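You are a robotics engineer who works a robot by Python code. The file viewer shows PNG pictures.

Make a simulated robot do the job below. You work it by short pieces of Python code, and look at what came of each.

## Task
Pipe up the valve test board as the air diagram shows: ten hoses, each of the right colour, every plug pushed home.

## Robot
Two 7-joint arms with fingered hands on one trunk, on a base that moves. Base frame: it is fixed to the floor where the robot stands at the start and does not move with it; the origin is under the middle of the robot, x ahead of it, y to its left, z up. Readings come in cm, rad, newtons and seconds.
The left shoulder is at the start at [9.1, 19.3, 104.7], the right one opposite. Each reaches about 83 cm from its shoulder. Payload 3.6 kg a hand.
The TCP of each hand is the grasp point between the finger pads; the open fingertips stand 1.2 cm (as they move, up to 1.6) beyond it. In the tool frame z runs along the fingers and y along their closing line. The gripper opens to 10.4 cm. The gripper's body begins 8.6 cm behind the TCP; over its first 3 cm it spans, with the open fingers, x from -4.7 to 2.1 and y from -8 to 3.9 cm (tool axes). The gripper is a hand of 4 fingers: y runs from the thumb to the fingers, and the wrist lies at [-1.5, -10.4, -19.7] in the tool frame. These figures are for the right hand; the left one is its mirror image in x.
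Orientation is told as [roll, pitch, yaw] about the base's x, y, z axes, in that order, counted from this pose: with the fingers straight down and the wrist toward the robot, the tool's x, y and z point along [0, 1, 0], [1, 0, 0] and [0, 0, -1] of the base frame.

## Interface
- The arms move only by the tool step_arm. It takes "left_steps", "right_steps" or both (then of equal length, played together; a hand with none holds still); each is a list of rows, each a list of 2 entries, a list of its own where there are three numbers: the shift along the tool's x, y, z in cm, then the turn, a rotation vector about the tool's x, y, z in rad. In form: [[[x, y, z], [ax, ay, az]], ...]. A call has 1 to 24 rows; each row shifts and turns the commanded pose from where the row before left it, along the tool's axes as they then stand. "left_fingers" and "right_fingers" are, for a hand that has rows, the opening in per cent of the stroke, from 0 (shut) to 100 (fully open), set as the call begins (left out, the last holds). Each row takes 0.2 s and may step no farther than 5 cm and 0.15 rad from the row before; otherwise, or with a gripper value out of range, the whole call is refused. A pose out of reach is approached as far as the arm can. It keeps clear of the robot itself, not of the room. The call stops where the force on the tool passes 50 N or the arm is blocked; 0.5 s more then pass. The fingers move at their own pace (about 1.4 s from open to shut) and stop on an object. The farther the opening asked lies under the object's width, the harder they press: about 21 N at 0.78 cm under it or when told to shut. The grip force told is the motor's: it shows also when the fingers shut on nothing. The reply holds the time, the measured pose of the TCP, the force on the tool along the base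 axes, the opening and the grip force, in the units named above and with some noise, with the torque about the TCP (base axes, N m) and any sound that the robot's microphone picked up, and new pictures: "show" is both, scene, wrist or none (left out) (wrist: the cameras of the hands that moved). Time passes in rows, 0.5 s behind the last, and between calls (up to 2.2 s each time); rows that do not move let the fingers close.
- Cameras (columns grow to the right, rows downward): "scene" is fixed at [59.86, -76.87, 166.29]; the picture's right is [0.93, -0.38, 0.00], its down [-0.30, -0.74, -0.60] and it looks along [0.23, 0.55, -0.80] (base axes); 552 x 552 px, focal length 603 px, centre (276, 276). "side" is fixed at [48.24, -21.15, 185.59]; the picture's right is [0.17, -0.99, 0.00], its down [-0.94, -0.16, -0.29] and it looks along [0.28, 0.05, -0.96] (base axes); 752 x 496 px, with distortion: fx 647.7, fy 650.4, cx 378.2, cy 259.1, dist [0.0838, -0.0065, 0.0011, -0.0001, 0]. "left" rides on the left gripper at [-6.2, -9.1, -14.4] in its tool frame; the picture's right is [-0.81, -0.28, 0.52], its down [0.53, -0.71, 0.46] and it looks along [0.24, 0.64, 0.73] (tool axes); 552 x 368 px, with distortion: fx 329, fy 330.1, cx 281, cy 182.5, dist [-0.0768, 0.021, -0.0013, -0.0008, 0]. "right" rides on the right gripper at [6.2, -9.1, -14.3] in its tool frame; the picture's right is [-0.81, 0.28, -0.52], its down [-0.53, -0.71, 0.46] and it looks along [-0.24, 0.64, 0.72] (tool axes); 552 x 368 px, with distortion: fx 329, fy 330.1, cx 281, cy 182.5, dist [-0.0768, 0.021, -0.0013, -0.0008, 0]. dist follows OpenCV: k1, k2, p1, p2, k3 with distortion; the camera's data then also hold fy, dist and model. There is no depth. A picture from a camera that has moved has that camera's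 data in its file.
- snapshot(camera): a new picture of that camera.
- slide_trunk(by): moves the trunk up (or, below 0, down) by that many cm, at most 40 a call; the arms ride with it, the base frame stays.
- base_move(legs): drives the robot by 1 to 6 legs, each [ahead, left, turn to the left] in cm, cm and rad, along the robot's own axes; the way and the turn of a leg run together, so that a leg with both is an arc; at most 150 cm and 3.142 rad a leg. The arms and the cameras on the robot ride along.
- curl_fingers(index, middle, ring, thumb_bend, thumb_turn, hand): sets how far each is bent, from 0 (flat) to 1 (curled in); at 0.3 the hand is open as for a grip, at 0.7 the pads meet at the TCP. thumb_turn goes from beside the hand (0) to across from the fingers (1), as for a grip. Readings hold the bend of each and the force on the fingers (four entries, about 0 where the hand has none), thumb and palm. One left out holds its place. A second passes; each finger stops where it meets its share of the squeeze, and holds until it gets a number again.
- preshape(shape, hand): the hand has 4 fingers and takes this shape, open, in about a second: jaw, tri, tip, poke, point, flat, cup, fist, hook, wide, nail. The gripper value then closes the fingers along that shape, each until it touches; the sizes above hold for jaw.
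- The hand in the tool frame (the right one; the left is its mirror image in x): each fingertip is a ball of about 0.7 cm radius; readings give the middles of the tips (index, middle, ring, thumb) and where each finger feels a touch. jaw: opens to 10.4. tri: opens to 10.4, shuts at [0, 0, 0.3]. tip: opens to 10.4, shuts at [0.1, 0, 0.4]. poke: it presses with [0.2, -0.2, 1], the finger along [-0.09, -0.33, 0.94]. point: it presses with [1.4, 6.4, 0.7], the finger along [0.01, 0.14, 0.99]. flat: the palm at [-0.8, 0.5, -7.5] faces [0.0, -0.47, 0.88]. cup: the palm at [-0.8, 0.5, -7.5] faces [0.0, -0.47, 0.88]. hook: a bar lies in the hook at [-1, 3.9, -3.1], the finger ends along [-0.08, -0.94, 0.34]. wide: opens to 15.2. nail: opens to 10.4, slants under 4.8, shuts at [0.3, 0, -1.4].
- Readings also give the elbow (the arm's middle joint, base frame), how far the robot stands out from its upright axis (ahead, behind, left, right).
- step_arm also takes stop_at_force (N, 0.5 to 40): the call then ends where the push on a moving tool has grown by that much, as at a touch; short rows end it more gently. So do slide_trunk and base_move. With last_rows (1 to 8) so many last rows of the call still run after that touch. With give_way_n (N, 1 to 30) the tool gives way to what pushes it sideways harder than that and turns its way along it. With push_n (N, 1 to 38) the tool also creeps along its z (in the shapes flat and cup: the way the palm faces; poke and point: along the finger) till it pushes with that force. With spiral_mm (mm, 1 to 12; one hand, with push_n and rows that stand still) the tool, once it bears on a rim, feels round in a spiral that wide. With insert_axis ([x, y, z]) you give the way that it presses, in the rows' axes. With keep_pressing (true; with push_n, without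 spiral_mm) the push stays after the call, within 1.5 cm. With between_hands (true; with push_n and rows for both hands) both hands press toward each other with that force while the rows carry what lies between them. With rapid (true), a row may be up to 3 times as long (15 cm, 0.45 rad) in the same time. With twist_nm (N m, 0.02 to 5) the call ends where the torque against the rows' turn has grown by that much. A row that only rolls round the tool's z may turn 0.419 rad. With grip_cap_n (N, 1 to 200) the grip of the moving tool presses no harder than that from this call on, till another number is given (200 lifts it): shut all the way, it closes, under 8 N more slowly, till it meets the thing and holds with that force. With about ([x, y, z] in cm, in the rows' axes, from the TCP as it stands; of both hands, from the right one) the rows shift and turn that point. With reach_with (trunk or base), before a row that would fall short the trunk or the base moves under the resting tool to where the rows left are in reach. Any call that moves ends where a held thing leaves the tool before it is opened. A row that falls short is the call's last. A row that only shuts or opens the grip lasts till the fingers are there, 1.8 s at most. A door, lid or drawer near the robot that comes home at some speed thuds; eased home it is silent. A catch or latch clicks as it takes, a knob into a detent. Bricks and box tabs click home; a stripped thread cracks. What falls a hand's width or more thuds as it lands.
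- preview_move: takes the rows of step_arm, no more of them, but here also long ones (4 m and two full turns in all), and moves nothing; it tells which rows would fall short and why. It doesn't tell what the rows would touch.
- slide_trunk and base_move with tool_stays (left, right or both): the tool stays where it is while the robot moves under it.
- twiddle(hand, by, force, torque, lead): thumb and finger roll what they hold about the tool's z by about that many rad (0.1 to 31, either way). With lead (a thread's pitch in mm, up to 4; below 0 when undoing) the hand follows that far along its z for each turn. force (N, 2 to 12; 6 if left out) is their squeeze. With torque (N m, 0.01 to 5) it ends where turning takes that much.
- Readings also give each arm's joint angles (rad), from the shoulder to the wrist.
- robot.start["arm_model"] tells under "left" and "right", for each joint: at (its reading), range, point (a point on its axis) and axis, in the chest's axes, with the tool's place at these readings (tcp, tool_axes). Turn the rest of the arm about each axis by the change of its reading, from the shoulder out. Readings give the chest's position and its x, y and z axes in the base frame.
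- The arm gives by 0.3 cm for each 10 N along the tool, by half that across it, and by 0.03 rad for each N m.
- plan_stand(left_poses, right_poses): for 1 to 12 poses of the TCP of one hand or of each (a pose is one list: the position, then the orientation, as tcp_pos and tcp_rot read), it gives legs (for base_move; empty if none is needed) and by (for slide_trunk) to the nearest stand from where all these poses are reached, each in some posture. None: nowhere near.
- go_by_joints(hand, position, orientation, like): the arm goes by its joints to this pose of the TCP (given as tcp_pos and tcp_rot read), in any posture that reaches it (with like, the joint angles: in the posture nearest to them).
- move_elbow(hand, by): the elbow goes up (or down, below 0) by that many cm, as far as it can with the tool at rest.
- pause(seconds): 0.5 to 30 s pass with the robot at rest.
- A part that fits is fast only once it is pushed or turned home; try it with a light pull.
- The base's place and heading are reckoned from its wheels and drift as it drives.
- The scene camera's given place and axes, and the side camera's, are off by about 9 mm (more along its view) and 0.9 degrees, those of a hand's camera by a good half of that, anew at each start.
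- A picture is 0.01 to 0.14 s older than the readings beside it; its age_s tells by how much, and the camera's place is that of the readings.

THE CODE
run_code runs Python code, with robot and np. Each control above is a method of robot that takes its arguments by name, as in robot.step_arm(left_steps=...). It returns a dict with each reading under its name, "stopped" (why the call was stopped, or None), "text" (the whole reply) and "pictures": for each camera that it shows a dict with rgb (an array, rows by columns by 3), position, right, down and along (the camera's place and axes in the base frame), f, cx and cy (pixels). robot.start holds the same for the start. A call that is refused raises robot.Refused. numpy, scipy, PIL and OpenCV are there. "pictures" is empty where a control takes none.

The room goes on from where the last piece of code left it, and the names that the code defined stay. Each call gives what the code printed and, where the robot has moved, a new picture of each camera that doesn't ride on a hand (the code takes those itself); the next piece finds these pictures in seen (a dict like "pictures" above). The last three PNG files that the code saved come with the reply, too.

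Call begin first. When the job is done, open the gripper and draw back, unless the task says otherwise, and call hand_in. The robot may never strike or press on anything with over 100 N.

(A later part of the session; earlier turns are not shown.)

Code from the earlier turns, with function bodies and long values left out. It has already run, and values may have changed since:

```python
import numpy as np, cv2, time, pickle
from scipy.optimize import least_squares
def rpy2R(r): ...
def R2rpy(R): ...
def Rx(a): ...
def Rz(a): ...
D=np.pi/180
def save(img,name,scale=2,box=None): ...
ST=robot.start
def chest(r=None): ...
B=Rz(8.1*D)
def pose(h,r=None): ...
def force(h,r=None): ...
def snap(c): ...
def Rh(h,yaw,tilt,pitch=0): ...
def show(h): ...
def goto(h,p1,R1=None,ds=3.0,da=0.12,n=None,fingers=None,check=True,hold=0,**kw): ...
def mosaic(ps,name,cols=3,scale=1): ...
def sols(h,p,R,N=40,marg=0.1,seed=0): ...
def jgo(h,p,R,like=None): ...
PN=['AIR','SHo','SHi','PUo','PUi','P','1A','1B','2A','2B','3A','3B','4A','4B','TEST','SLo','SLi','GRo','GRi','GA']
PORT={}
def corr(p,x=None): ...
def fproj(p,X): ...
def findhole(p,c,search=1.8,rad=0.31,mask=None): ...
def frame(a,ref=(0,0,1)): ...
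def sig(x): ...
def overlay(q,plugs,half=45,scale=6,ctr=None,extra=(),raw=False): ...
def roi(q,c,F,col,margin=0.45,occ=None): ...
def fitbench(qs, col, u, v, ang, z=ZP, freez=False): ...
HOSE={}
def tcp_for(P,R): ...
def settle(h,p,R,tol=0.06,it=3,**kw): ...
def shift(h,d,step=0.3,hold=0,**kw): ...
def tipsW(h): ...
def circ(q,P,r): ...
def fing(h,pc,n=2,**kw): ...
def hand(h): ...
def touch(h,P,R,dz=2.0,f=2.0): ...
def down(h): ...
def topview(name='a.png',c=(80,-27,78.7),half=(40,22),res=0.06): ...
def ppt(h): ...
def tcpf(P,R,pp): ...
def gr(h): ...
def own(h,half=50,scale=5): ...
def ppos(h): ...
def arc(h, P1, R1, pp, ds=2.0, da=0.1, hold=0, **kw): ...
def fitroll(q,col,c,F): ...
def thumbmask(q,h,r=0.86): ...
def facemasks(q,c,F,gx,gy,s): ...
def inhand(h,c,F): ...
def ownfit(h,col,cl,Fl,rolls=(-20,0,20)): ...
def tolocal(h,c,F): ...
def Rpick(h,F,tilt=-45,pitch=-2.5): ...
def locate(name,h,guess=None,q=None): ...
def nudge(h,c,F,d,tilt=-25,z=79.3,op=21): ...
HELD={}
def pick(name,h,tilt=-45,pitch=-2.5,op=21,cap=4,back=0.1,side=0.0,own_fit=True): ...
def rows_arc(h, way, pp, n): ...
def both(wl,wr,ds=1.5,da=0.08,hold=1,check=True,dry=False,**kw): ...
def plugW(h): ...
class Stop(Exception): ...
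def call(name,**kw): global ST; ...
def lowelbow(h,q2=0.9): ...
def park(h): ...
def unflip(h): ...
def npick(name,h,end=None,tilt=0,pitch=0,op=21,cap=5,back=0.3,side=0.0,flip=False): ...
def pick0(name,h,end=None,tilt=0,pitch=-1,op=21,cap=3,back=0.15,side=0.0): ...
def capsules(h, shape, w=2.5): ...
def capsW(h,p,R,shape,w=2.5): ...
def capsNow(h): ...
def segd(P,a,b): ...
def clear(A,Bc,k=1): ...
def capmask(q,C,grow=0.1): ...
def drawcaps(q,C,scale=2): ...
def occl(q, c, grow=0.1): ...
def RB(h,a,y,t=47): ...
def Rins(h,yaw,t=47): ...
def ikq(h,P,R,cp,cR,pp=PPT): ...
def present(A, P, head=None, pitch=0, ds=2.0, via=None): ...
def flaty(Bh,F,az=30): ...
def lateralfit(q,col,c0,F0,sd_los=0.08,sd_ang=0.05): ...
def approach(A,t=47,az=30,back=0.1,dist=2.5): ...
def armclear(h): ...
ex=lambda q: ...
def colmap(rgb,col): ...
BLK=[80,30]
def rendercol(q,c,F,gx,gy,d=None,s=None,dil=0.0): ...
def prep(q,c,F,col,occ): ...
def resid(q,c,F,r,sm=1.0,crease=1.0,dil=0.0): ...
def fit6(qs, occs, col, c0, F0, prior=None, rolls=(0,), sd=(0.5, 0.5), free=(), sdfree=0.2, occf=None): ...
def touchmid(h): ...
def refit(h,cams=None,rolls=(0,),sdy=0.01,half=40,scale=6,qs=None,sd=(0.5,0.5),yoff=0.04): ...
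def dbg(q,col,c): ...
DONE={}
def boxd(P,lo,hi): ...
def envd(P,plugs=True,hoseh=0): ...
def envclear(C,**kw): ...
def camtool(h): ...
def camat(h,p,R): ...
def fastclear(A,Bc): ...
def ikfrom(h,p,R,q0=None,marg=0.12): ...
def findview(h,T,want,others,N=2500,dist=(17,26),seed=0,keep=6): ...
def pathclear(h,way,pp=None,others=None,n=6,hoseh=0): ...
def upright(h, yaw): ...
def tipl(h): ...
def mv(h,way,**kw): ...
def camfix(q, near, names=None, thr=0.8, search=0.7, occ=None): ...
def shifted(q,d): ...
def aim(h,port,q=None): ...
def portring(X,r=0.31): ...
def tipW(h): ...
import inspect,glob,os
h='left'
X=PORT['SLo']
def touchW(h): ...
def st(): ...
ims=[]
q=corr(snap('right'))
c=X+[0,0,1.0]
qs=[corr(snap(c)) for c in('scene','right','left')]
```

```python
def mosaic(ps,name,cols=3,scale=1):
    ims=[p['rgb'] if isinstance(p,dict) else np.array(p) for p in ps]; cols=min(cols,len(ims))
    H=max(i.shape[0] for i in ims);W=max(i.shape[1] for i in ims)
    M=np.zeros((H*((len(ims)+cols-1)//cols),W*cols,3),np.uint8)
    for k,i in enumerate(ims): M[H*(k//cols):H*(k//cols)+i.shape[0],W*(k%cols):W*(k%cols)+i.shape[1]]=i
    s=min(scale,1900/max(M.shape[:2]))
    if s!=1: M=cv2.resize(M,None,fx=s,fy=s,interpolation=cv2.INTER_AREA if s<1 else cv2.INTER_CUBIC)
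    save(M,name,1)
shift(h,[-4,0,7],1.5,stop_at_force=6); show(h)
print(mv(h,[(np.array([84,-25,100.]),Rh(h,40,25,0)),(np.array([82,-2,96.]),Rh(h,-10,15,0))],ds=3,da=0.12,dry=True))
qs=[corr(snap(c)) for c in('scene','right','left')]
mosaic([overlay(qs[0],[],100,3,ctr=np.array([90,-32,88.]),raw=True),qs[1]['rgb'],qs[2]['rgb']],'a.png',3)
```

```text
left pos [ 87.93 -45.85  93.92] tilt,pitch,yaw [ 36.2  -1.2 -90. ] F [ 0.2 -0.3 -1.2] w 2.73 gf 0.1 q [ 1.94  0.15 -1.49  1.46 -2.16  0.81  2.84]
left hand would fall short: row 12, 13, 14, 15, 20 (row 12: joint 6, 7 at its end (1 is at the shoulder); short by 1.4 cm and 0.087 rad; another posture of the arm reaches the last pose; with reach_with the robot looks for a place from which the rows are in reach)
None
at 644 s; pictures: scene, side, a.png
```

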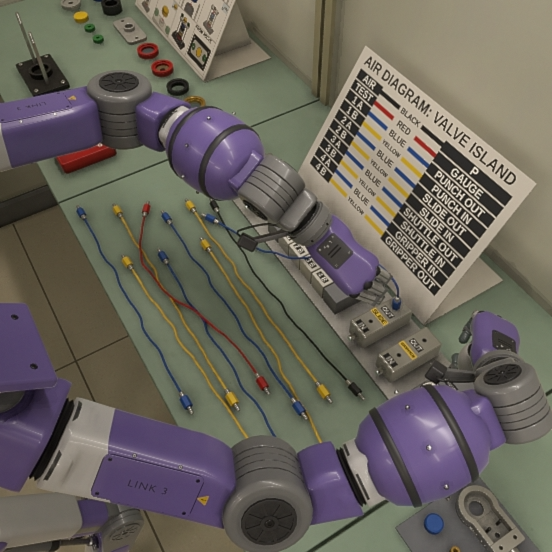

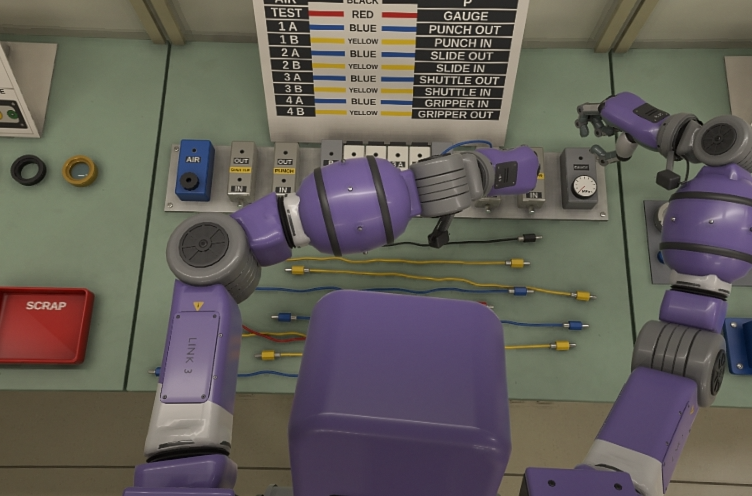

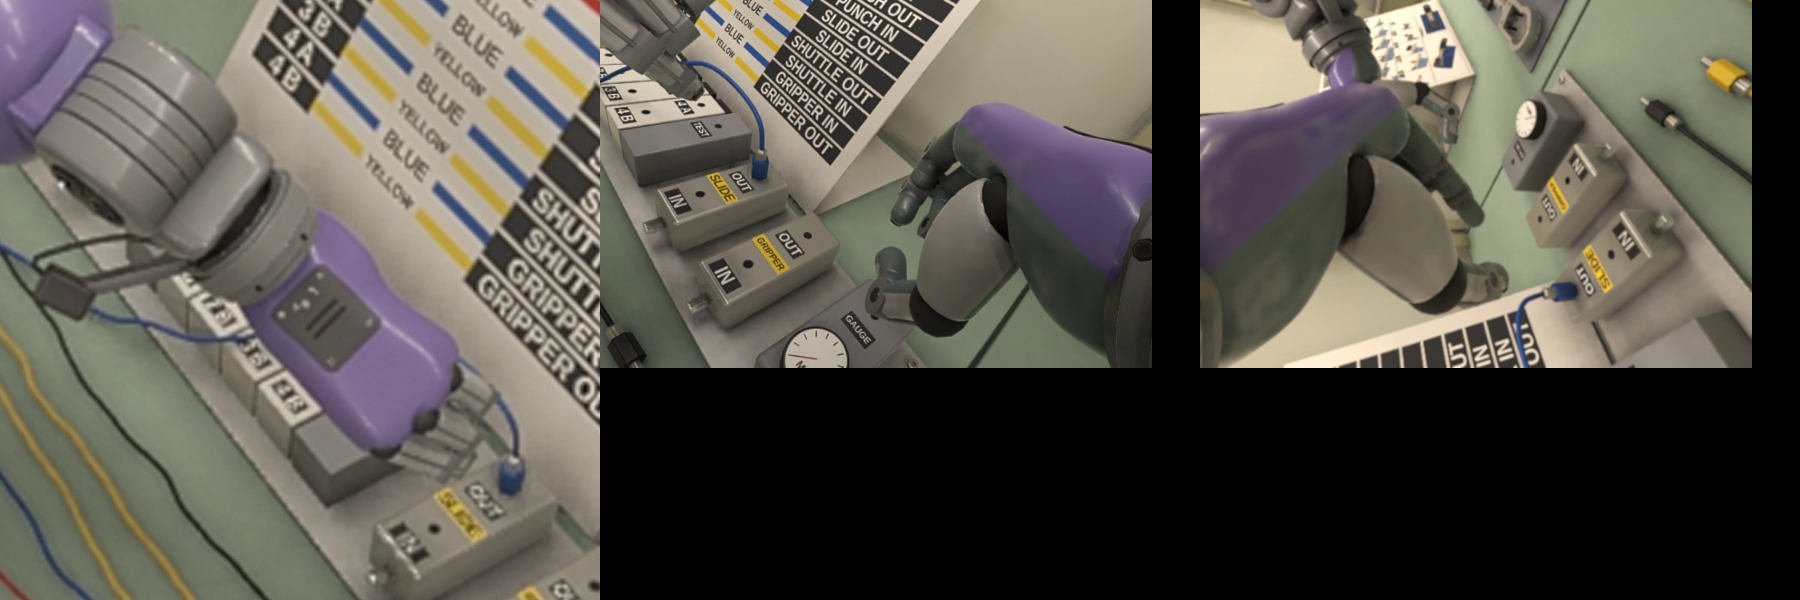

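```python
goto(h,[82,-36,106],pose(h)[1]); show(h)
P=np.array([82,-2,104.]); R=Rh(h,-10,15,0)
S=sols(h,P,R,N=30)
for q_,e_ in S[:12]: print(q_.round(2),e_.round(0))
```

```text
left pos [ 81.92 -35.88 105.87] tilt,pitch,yaw [ 36.3  -1.2 -90. ] F [-0.1  0.4  0.7] w 2.73 gf 0.1 q [ 2.07  0.47 -1.28  1.92 -1.97  1.09  2.88]
[ 2.85  1.24 -2.18  2.01  1.42 -1.01  1.09] [ 47.  19. 122.]
[ 1.3   0.74 -0.1   2.01 -2.25  1.88 -2.42] [ 55.  11. 100.]
[ 1.75  1.22 -0.88  2.01 -1.9   1.38 -2.15] [ 49.  19. 112.]
[ 0.23  2.46  0.05  2.01 -1.27  0.34 -2.13] [ 46.  10. 137.]
[ 0.23  2.46  0.05  2.01 -1.27  0.35 -2.13] [ 46.  10. 137.]
[ 1.58  1.16 -0.66  2.01  1.19 -1.47  0.96] [ 50.  18. 109.]
[ 1.49  1.1  -0.52  2.01  1.15 -1.54  0.93] [ 51.  18. 108.]
[ 1.74  1.22 -0.86  2.01  1.24 -1.38  0.99] [ 49.  19. 112.]
[ 1.3   0.74 -0.1   2.01  0.89 -1.88  0.72] [ 55.  11. 100.]
[ 2.84  1.24 -2.16  2.01  1.42 -1.02  1.09] [ 47.  19. 121.]
[ 2.06  1.28 -1.25  2.01 -1.84  1.26 -2.11] [ 48.  20. 115.]
[ 1.43  1.04 -0.42  2.01 -2.03  1.6  -2.24] [ 52.  17. 106.]
at 646 s; pictures: scene, side
```

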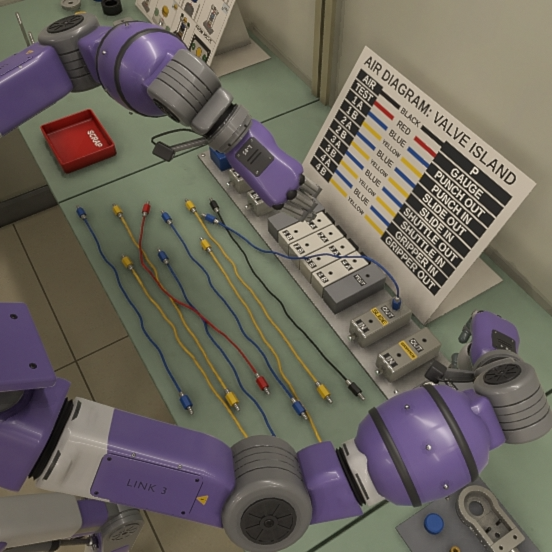

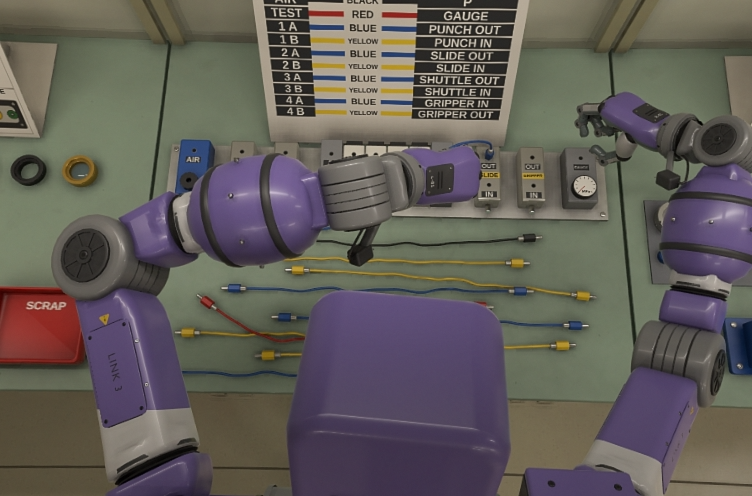

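```python
r=jgo(h,P,R,[1.35,0.85,-0.25,2.01,1.0,-1.7,0.8]); show(h); print(r['left_elbow'])
q=topview(c=(82,-27,78.7),half=(42,22),res=0.05)
```

```text
left pos [ 82.02  -2.07 104.  ] tilt,pitch,yaw [-15.1   0.    9.9] F [ 1.   0.3 -0.6] w 2.73 gf 0.0 q [ 1.47  1.08 -0.48  2.01  1.14 -1.56  0.92]
[48.38, 24.3, 106.63]
at 650 s; pictures: scene, side, a.png
```

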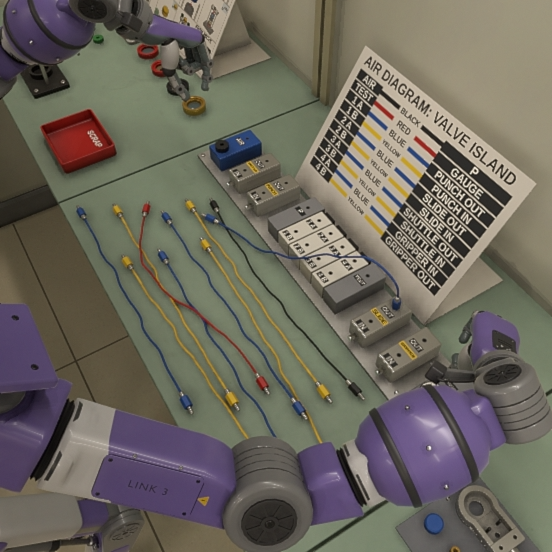

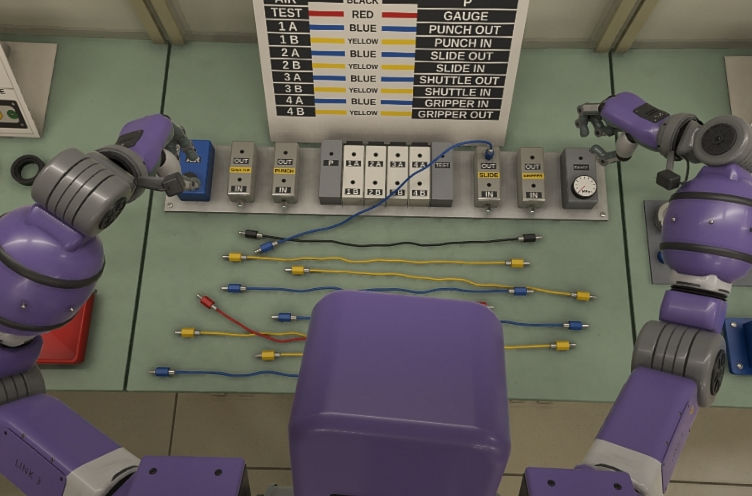

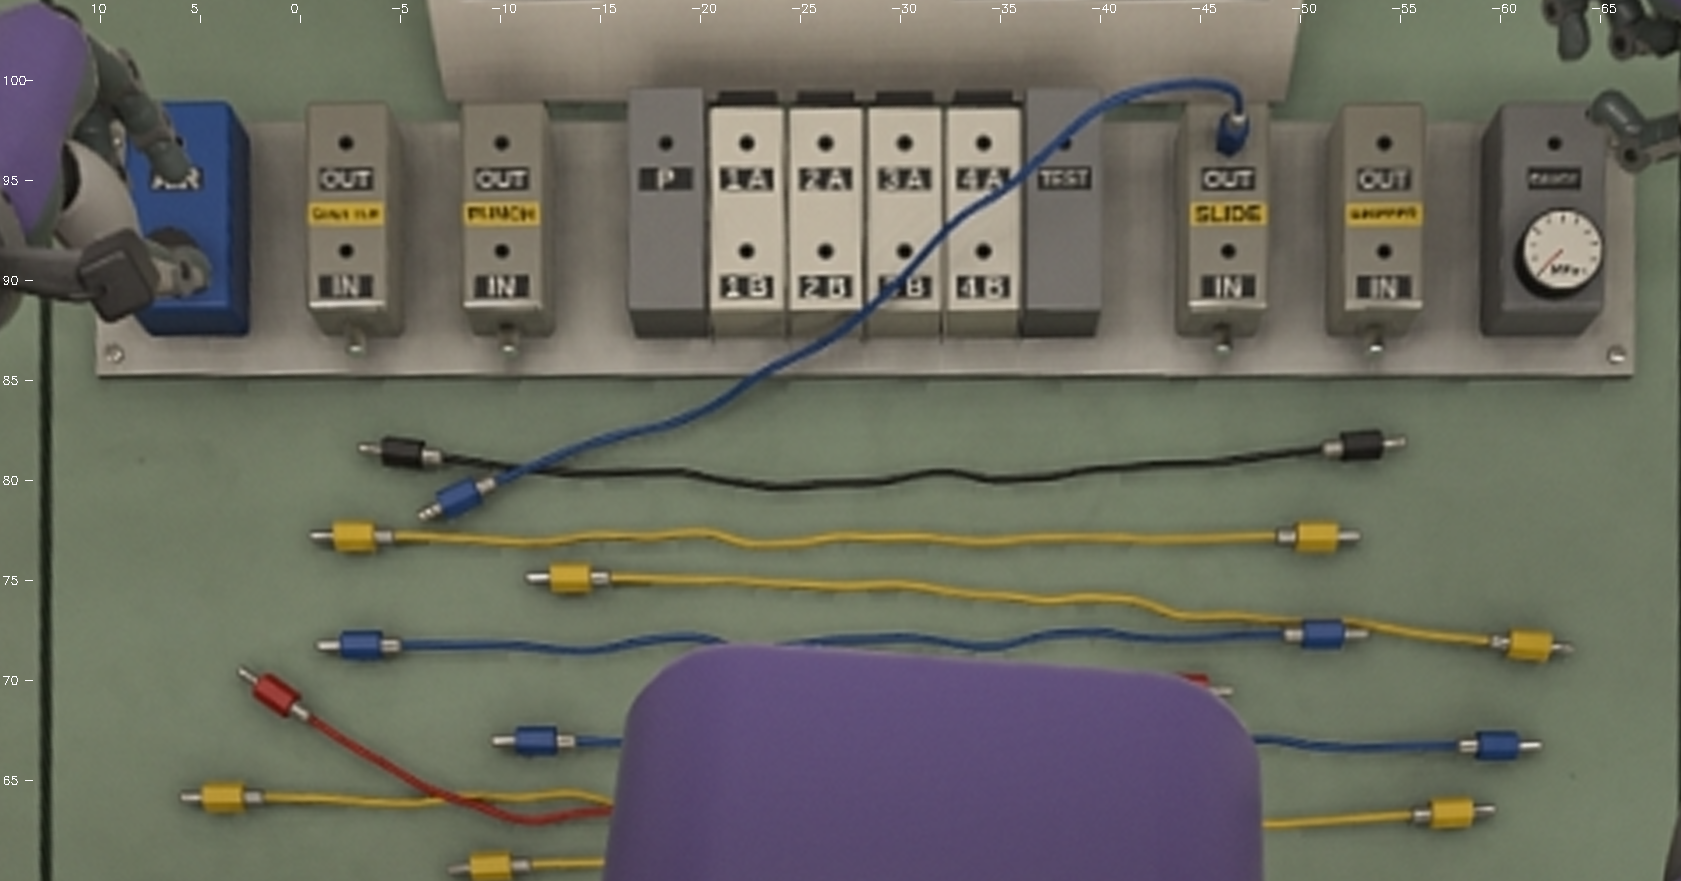

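```python
import time
src='''
B0=Rz(8.1*D)
if 'T0' not in globals(): T0=np.zeros(3)
def pose(h,r=None):
    r=r or ST
    return B.T@(np.array(r[h+'_tcp_pos'],float)-T0),B.T@rpy2R(r[h+'_tcp_rot'])
def tob(p,c):
    p=dict(p); p['cam']=c; M,t=(B,T0) if c in('left','right') else (B0,np.zeros(3))
    p['position']=M.T@(np.array(p['position'],float)-t)
    for k in('right','down','along'): p[k]=M.T@np.array(p[k],float)
    return p
def bchest():
    cp,cR=chest(); return B.T@(cp-T0),B.T@cR
def jgo(h,p,R,like=None):
    kw=dict(hand=h,position=(B@np.array(p,float)+T0).tolist(),orientation=R2rpy(B@R).tolist())
    if like is not None: kw['like']=[float(x) for x in like]
    return call('go_by_joints',**kw)
def basepose():
    x,y,t=ST['robot x, y, heading']; p=B.T@(np.array([x,y,0.])-T0); return p[:2].round(2),round((t-np.arctan2(B[1,0],B[0,0]))/D,2)
def ownmask(q):
    C=[c for h in('left','right') for c in capsNow(h) if not(h==q['cam'] and c[0] in('w0','w1','cam','br'))]
    return capmask(q,C,0.5)
def seeholes(q,search=1.2,thr=0.8,maxd=48):
    out=[]; occ=ownmask(q)
    for k in PN:
        X=PORT[k]
        if k in DONE or (X-q['position'])@q['along']<8 or np.linalg.norm(X-q['position'])>maxd: continue
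        w=fproj(q,X)[0]; x=(X-q['position']); 
        if not(10<w[0]<542 and 10<w[1]<358) or x@q['along']/np.linalg.norm(x)<0.65: continue
        r=findhole(q,X,search,mask=occ)
        if r and r[1]>thr: out.append((k,q['cam'],r[2],np.linalg.norm(x)))
    return out
def reloc(obs,apply=True):
    global B,T0
    P=np.array([o[2] for o in obs]); Q=np.array([PORT[o[0]] for o in obs]); w=1/np.array([o[3] for o in obs])*25; c=np.array([92,Q[:,1].mean(),0])
    f=lambda x:np.r_[((((P-c)@Rz(x[2]).T+c+[x[0],x[1],0])-Q)[:,:2]*w[:,None]).ravel(),x[2]*10]
    x=least_squares(f,np.zeros(3),loss='soft_l1',f_scale=0.1).x; res=((P-c)@Rz(x[2]).T+c+[x[0],x[1],0])-Q
    print('reloc du %.2f dv %.2f yaw %.2f deg, n %d'%(x[0],x[1],x[2]/D,len(obs)))
    for cam in('left','right'):
        m=np.array([o[1]==cam for o in obs])
        if m.any(): print('   ',cam,m.sum(),'mean res',res[m,:2].mean(0).round(2),'sd',res[m,:2].std(0).round(2))
    if apply:
        Rn=Rz(x[2]); t=c+[x[0],x[1],0]-Rn@c; B=B@Rn.T; T0=T0-B@t
    return x
def touchW(h):
    tp,tR=pose(h); t=ST.get(h+'_touch') or [None]*4
    return [None if not t[i] else (tp+tR@np.array(t[i])).round(2) for i in(0,3)]
def st(h): print('   pp',ppos(h).round(2),'F',force(h).round(1),'w',ST[h+'_grip_width'],'ff',ST[h+'_finger forces'][0],ST[h+'_finger forces'][4],'touch',*touchW(h))
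'''
open('lib20.py','w').write(src); exec(src)
print(basepose())
goto('right',[90,-60,96],pose('right')[1])
obs=[]; ims=[]
for yl,yr in((-8,-50),(-14,-44)):
    both([(np.array([86,yl,94.]),Rh('left',10,15,-5))],[(np.array([86,yr,94.]),Rh('right',10,15,-5))],ds=3,da=0.12,hold=2)
    for c in('left','right'):
        q=corr(snap(c)); o=seeholes(q); obs+=o; ims.append(q); print(c,[x[0] for x in o])
reloc(obs,apply=False); mosaic(ims,'a.png',2); show('left'); show('right')
```

```text
(array([ 28.6 , -28.47]), np.float64(-0.42))
left ['PUo', 'PUi', 'P', '1A', '1B', '2A', '2B', '3A', '3B', '4A', 'TEST']
right ['P', '1A', '1B', '2A', '2B', '3A', '3B', '4A', '4B', 'TEST', 'SLi']
left ['AIR', 'SHi', 'P', '1A', '1B', '2A', '2B', '3A', '3B', '4A', '4B', 'TEST']
right ['PUo', 'P', '1A', '1B', '2A', '2B', '3A', '4B', 'TEST', 'GA']
reloc du -0.06 dv -0.06 yaw -0.01 deg, n 44
    left 23 mean res [ 0.   -0.01] sd [0.01 0.03]
    right 21 mean res [0.   0.05] sd [0.07 0.13]
left pos [ 86.05 -13.83  94.36] tilt,pitch,yaw [-15.4  -4.9 -10.1] F [ 0.  -0.3  0.2] w 2.73 gf 0.1 q [ 1.35  0.8  -0.64  1.92  0.96 -1.29  0.68]
right pos [ 86.14 -43.87  92.58] tilt,pitch,yaw [15.1 -4.8  9.9] F [-0.4  0.  -0.1] w 1.65 gf 0.1 q [ 1.19  0.6  -0.39  1.89  0.82 -1.43  0.5 ]
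at 654 s; pictures: scene, side, a.png
```

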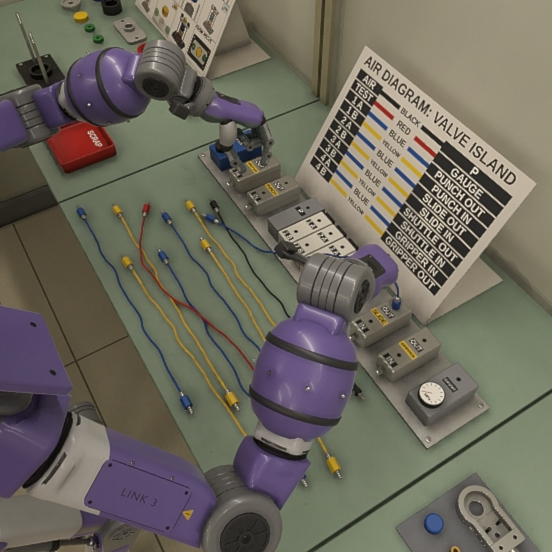

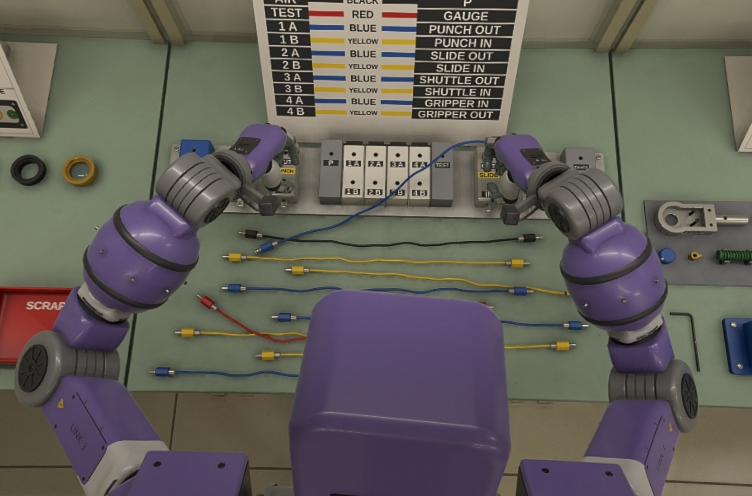

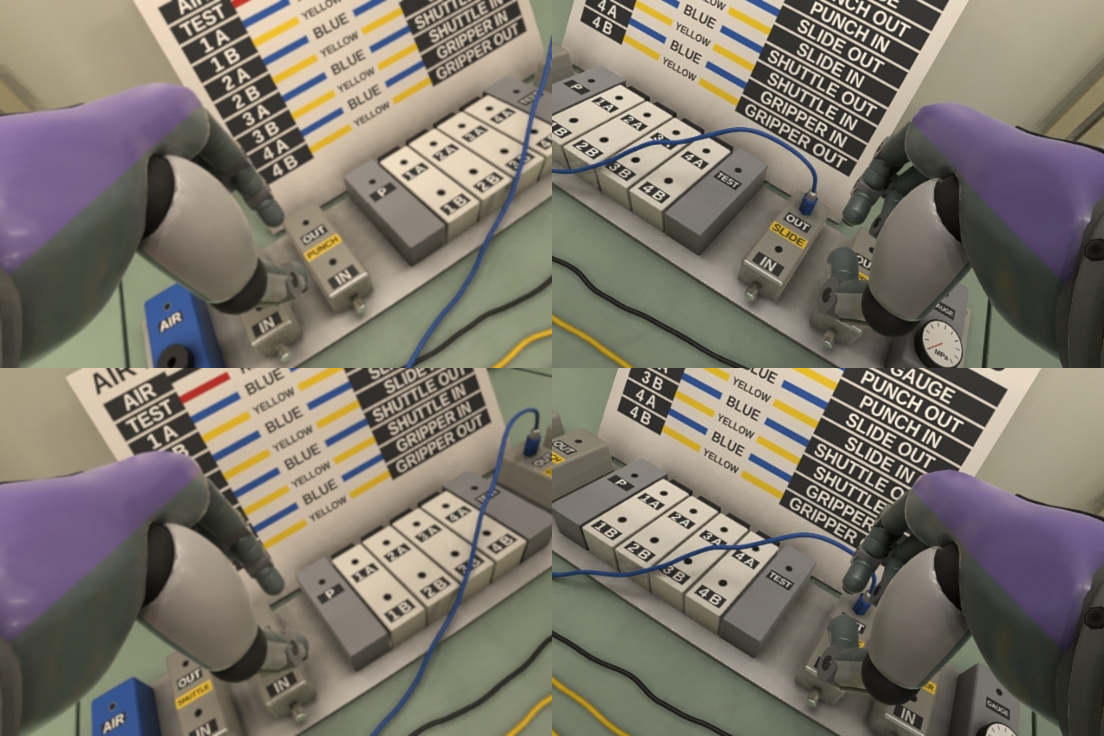

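```python
both([(np.array([82,-12,98.]),Rh('left',10,15,-5))],[(np.array([82,-44,98.]),Rh('right',10,15,-5))],ds=3,da=0.12,hold=1)
r=call('base_move',legs=[[0,13,0]]); print(r['stopped'],basepose(),bchest()[0]); show('left'); show('right')
def relocate(apply=True,vs=None):
    vb=basepose()[0][1]; obs=[]; ims=[]
    for yl,yr in vs or ((vb+19,vb-21),(vb+13,vb-15)):
        both([(np.array([85,yl,96.]),Rh('left',10,15,-5))],[(np.array([85,yr,96.]),Rh('right',10,15,-5))],ds=3,da=0.12,hold=2)
        for c in('left','right'):
            q=corr(snap(c)); o=seeholes(q,1.5); obs+=o; ims.append(q); print(c,[x[0] for x in o])
    reloc(obs,apply=apply); mosaic(ims,'a.png',2)
relocate(); print(basepose())
```

```text
None (array([ 28.69, -15.4 ]), np.float64(-0.77)) [ 34.621 -15.644 115.03 ]
left pos [81.96  1.08 98.32] tilt,pitch,yaw [-14.9  -4.9  -9.7] F [-0.2 -0.2  0.5] w 2.73 gf 0.1 q [ 1.35  0.92 -0.55  2.09  1.05 -1.38  0.75]
right pos [ 82.31 -30.79  96.5 ] tilt,pitch,yaw [15.  -5.3  9.8] F [-0.  -1.   0.1] w 1.65 gf 0.1 q [ 1.19  0.65 -0.34  2.07  0.87 -1.56  0.6 ]
left ['AIR', 'SHo', 'SHi', 'PUo', 'PUi', 'P', '1A', '1B', '2A']
right ['SHo', 'PUo', 'PUi', 'P', '1A', '1B', '2A', '2B', '3A', '4A', '4B', 'GRo', 'GA']
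left ['SHo', 'PUo', 'PUi', 'P', '1A', '1B', '2A', '2B', '3A', '3B', '4A']
right ['SHo', 'SHi', 'PUo', 'PUi', 'P', '1A', '1B', '2A', '2B', '3A', '3B', 'GRo']
reloc du 0.08 dv 0.03 yaw 0.09 deg, n 45
    left 20 mean res [0.02 0.08] sd [0.02 0.03]
    right 25 mean res [-0.02 -0.06] sd [0.03 0.05]
(array([ 28.75, -15.42]), np.float64(-0.68))
at 659 s; pictures: scene, side, a.png
```

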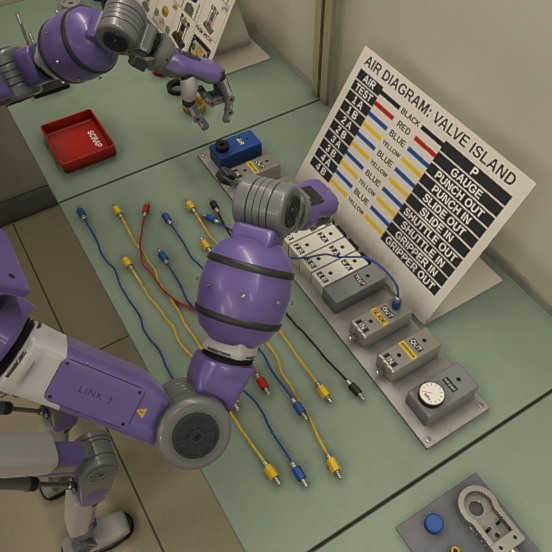

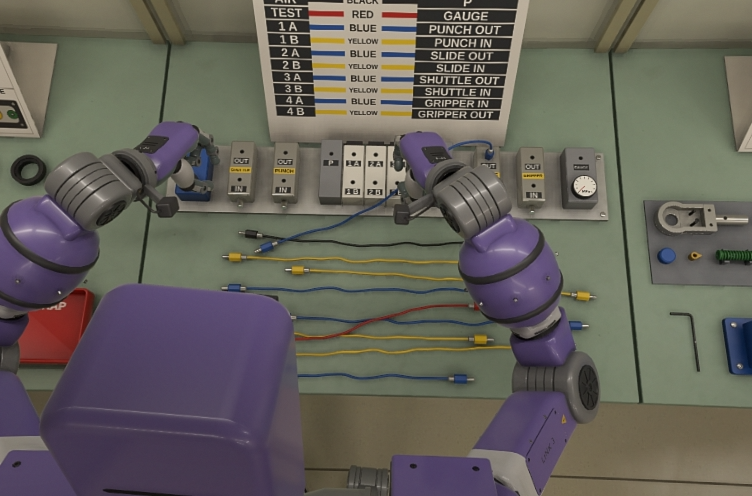

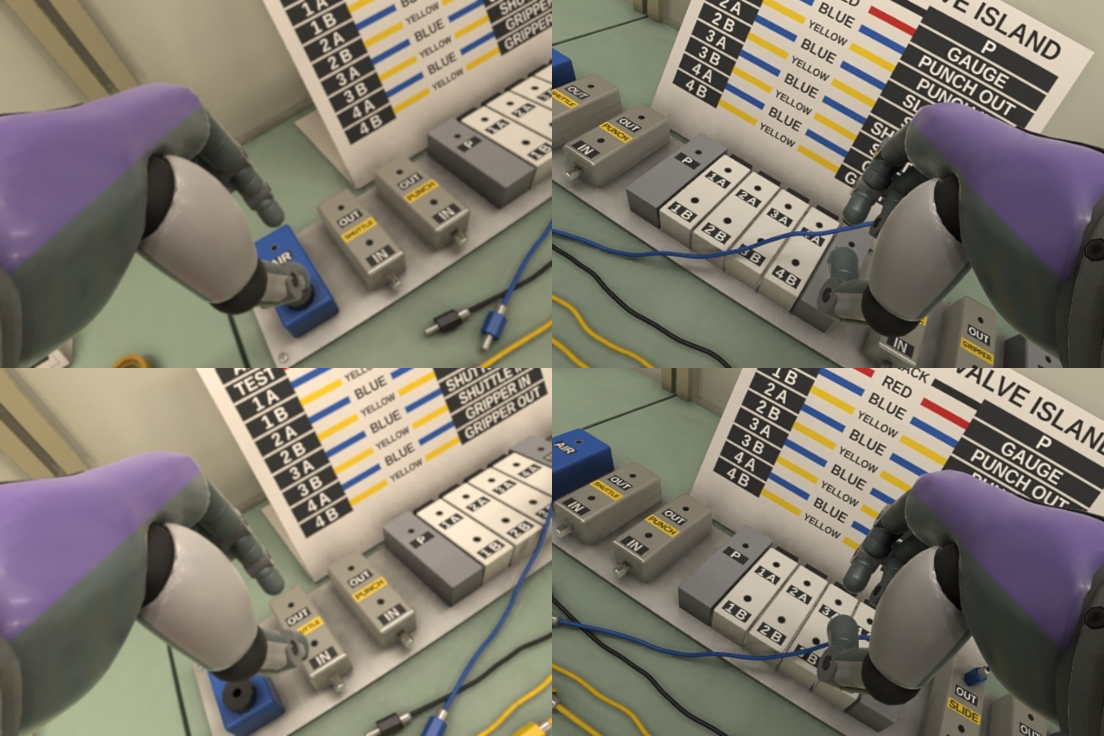

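```python
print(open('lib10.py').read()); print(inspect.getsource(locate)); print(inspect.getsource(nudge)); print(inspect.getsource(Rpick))
for n,H in HOSE.items(): print(n,H['col'],[(e,H[e][0].round(1),round(np.arctan2(H[e][1][1,2],H[e][1][0,2])/D)) for e in('left','right') if e in H])
```

```text
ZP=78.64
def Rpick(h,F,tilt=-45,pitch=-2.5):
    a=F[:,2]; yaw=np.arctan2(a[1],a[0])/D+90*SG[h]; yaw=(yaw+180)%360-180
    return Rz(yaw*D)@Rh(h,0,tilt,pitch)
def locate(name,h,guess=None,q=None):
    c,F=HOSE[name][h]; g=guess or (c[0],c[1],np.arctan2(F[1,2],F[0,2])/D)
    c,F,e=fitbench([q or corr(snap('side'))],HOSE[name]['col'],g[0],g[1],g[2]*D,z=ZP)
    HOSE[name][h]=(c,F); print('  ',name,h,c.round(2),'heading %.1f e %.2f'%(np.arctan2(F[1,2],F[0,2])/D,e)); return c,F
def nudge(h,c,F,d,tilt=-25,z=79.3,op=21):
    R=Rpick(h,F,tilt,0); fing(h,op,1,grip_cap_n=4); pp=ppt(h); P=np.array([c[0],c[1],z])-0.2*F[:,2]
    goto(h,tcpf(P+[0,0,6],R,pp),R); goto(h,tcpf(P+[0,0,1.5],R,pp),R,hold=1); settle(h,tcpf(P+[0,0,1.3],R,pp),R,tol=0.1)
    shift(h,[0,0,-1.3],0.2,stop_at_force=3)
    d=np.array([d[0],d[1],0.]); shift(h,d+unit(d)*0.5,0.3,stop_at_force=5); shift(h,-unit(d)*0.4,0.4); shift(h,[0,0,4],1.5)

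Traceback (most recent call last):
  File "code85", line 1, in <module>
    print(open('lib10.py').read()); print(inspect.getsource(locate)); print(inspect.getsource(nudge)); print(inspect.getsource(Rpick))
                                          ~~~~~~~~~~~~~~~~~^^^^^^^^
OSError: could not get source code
at 659 s; pictures: none, as the robot has not moved
```

```python
src='''
def head(F): return np.arctan2(F[1,2],F[0,2])/D
def drag(h,c,F,way,tilt=-15,pitch=0,op=20,cap=3,back=0.0,z=78.95,lift=0.0,flip=False):
    # way: list of (u,v,heading) for the plug's centre
    if ST[h+'_shape']!='tip': call('preshape',shape='tip',hand=h)
    fing(h,op,2,grip_cap_n=cap); pp=ppt(h); Fq=F@Rx(np.pi) if flip else F; R=Rpick(h,Fq,tilt,pitch); P=np.array([c[0],c[1],z])-back*F[:,2]
    e=envclear(capsW(h,P+[0,0,0.3]-R@pp,R,'tip',3.6)); print('   clearance',e)
    arc(h,P+[0,0,6],R,pp,ds=3,da=0.13); goto(h,tcpf(P+[0,0,1.7],R,pp),R,hold=1); settle(h,tcpf(P+[0,0,1.5],R,pp),R,tol=0.1)
    im=[own(h,60,4)]
    shift(h,[0,0,-1.5],0.15,stop_at_force=2.5); print('   tips z',tipsW(h)[:,2].round(2))
    fing(h,0,6,grip_cap_n=cap); gr(h); im.append(own(h,60,4))
    P0=ppos(h); W=[]
    for u,v,hd in way:
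        Rw=Rz((hd-head(F))*D); W.append((np.array([u,v,c[2]+lift])+Rw@(P0-c),Rw@R))
    if lift: W=[(P0+[0,0,lift],R)]+W+[(W[-1][0]-[0,0,lift],W[-1][1])]
    mv(h,W,ds=0.6,da=0.06,stop_at_force=6); gr(h); im.append(own(h,60,4))
    fing(h,op+2,3); shift(h,[0,0,5],1.5); im.append(own(h,60,4)); return im
'''
open('lib21.py','w').write(src); exec(src)
goto('right',[82,-44,96],Rh('right',0,15,0))
goto('left',[84,10,96],Rh('left',0,15,0))
q=corr(snap('side')); c,F=locate('k','left',q=q); c1,F1=locate('b1','left',(79.2,-8,112),q=q)
ims=[overlay(q,[(c,F),(c1,F1)],30,8)]
ims+=drag('left',c,F,[(81,-1,88),(79.5,3,90)],pitch=-8)
mosaic(ims,'a.png',3)
```

```text
k left [81.32 -5.19 78.64] heading 82.9 e 0.22
   b1 left [79.16 -7.98 78.64] heading 114.9 e 0.19
   clearance (0.23, 't0', 0)
   tips z [79.4  79.01]
  left w 0.50 gf 2.7 ff 3.4 2.8 tips [-0.12  1.2   0.5 ] [ 0.01 -1.07  0.24] touch [[-0.06, 0.66, 0.69], [-0.09, -0.62, 0.74]] F [-0.   0.1  1.1]
  left w 0.51 gf 3.4 ff 3.4 3.1 tips [-0.12  1.2   0.5 ] [ 0.13 -0.97  0.35] touch [[-0.1, 0.73, 0.55], [-0.12, -0.47, 0.66]] F [ 0.5 -1.3  2.3]
at 679 s; pictures: scene, side, a.png
```

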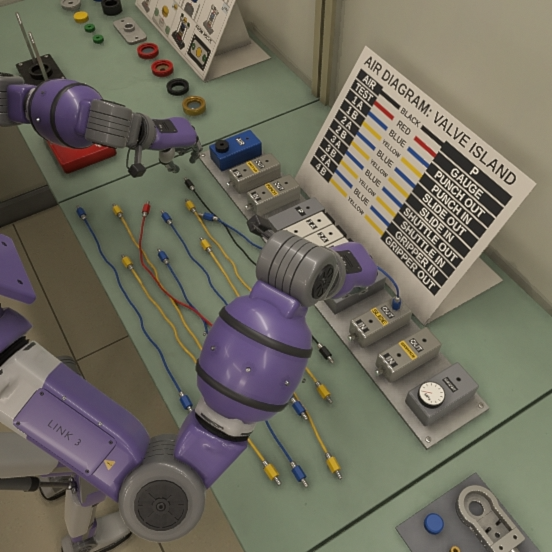

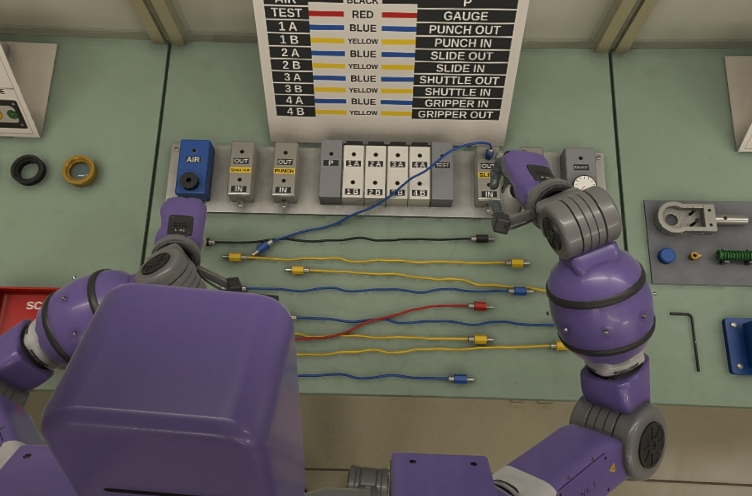

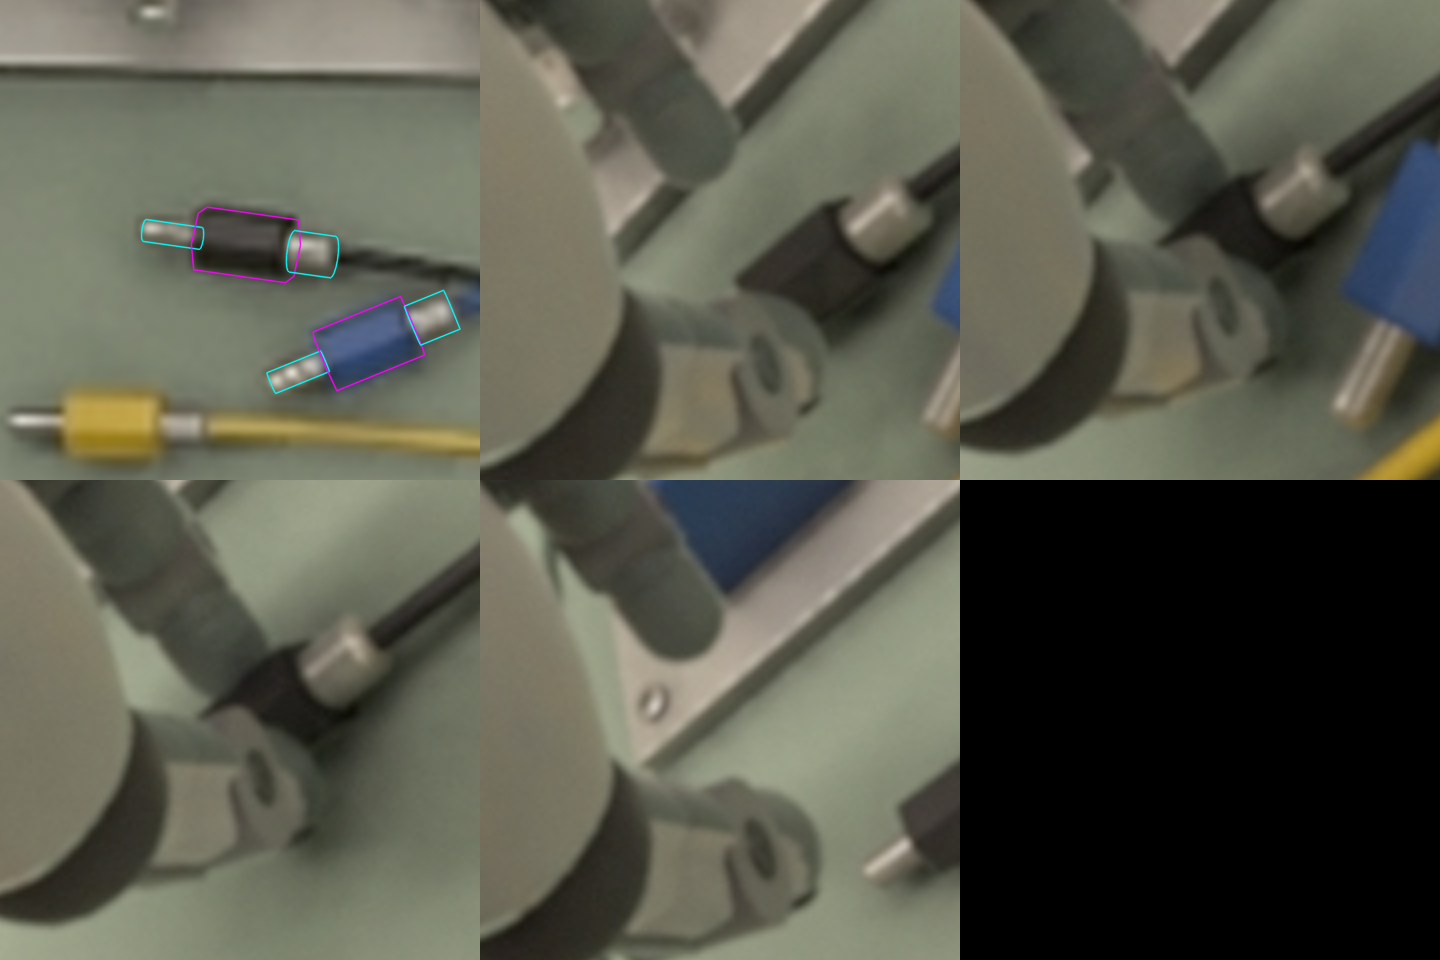

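```python
goto('left',[84,13,90],Rh('left',0,10,0))
q=corr(snap('side')); c,F=locate('k','left',(79.5,2.5,90),q=q); ql=corr(snap('left'))
ims=[overlay(q,[(c,F)],30,8),overlay(ql,[(c,F)],40,6)]
mosaic(ims,'a.png',3)
```

```text
k left [79.76  2.93 78.64] heading 90.4 e 0.21
at 680 s; pictures: scene, side, a.png
```

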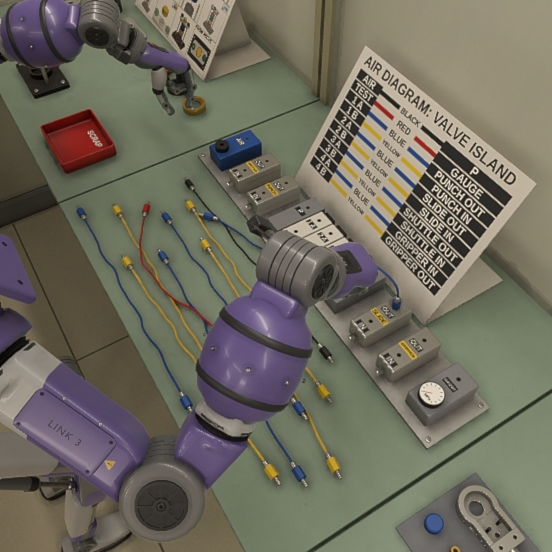

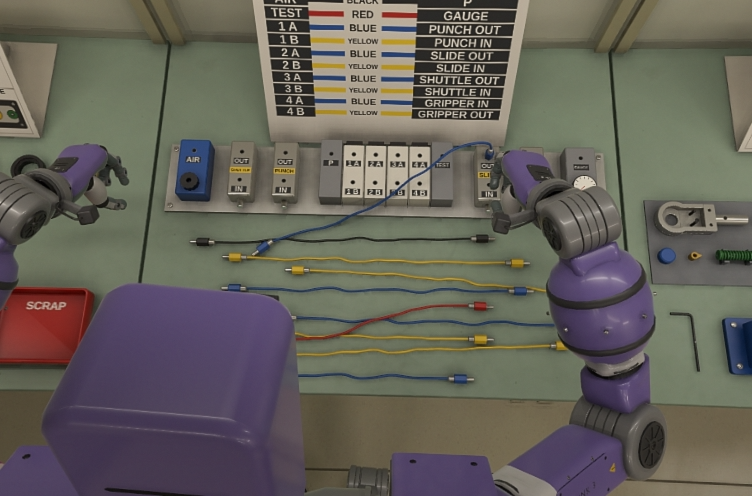

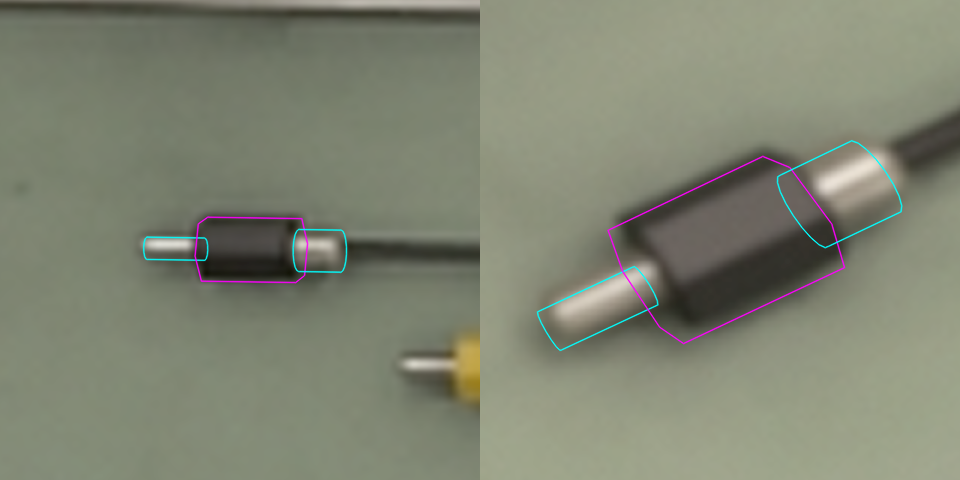

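```python
_colmap0=colmap
def colmap(rgb,col):
    if col!='black': return _colmap0(rgb,col)
    f=cv2.GaussianBlur(rgb.astype(np.float32),(0,0),0.5); R,G,Bl=f[...,0],f[...,1],f[...,2]; mx=f.max(2)
    return np.maximum(np.clip((BLK[0]-mx)/BLK[1],0,1),np.clip((0.125-(G-Bl)/(G+5))/0.06,0,1)*np.clip((135-mx)/20,0,1))
BLK=[62,18]
A='left'
q0=npick('k',A,back=-1.85,op=15); fing(A,0,3,grip_cap_n=8); gr(A)
q=corr(snap(A)); qq=dict(q); qq['rgb']=np.repeat((colmap(q['rgb'],'black')*255).astype(np.uint8)[...,None],3,2)
ql2=dict(ql); ql2['rgb']=np.repeat((colmap(ql['rgb'],'black')*255).astype(np.uint8)[...,None],3,2)
ims=[overlay(q0,[(c,F)],50,5),overlay(q,[plugW(A)],50,5),overlay(qq,[plugW(A)],50,5),overlay(ql2,[(c,F)],50,5)]
mosaic(ims,'a.png',2)
```

```text
touch tips z [78.77 78.77] mid off [ 0.03 -0.03  0.13] [[-0.78, 1.09, -0.72], None, None, None]
   shut tips z [78.67 78.79]
  left w 0.31 gf 4.8 ff 5.5 3.4 tips [-0.33  0.64 -1.4 ] [-0.22 -1.12 -1.52] touch [[-0.43, 0.4, -1.14], [-0.33, -0.52, -1.4]] F [0.  0.3 3.2]
  left w 0.23 gf 4.9 ff 3.2 2.9 tips [-0.33  0.64 -1.4 ] [-0.27 -1.02 -1.63] touch [[-0.41, 0.17, -1.33], [-0.24, -0.39, -1.32]] F [0.4 0.6 0.4]
  left w 0.06 gf 7.9 ff 6.6 6.4 tips [-0.33  0.64 -1.4 ] [-0.24 -1.03 -1.46] touch [[-0.37, 0.15, -1.22], [-0.35, -0.44, -1.33]] F [ 0.3  0.1 -0.3]
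at 696 s; pictures: scene, side, a.png
```

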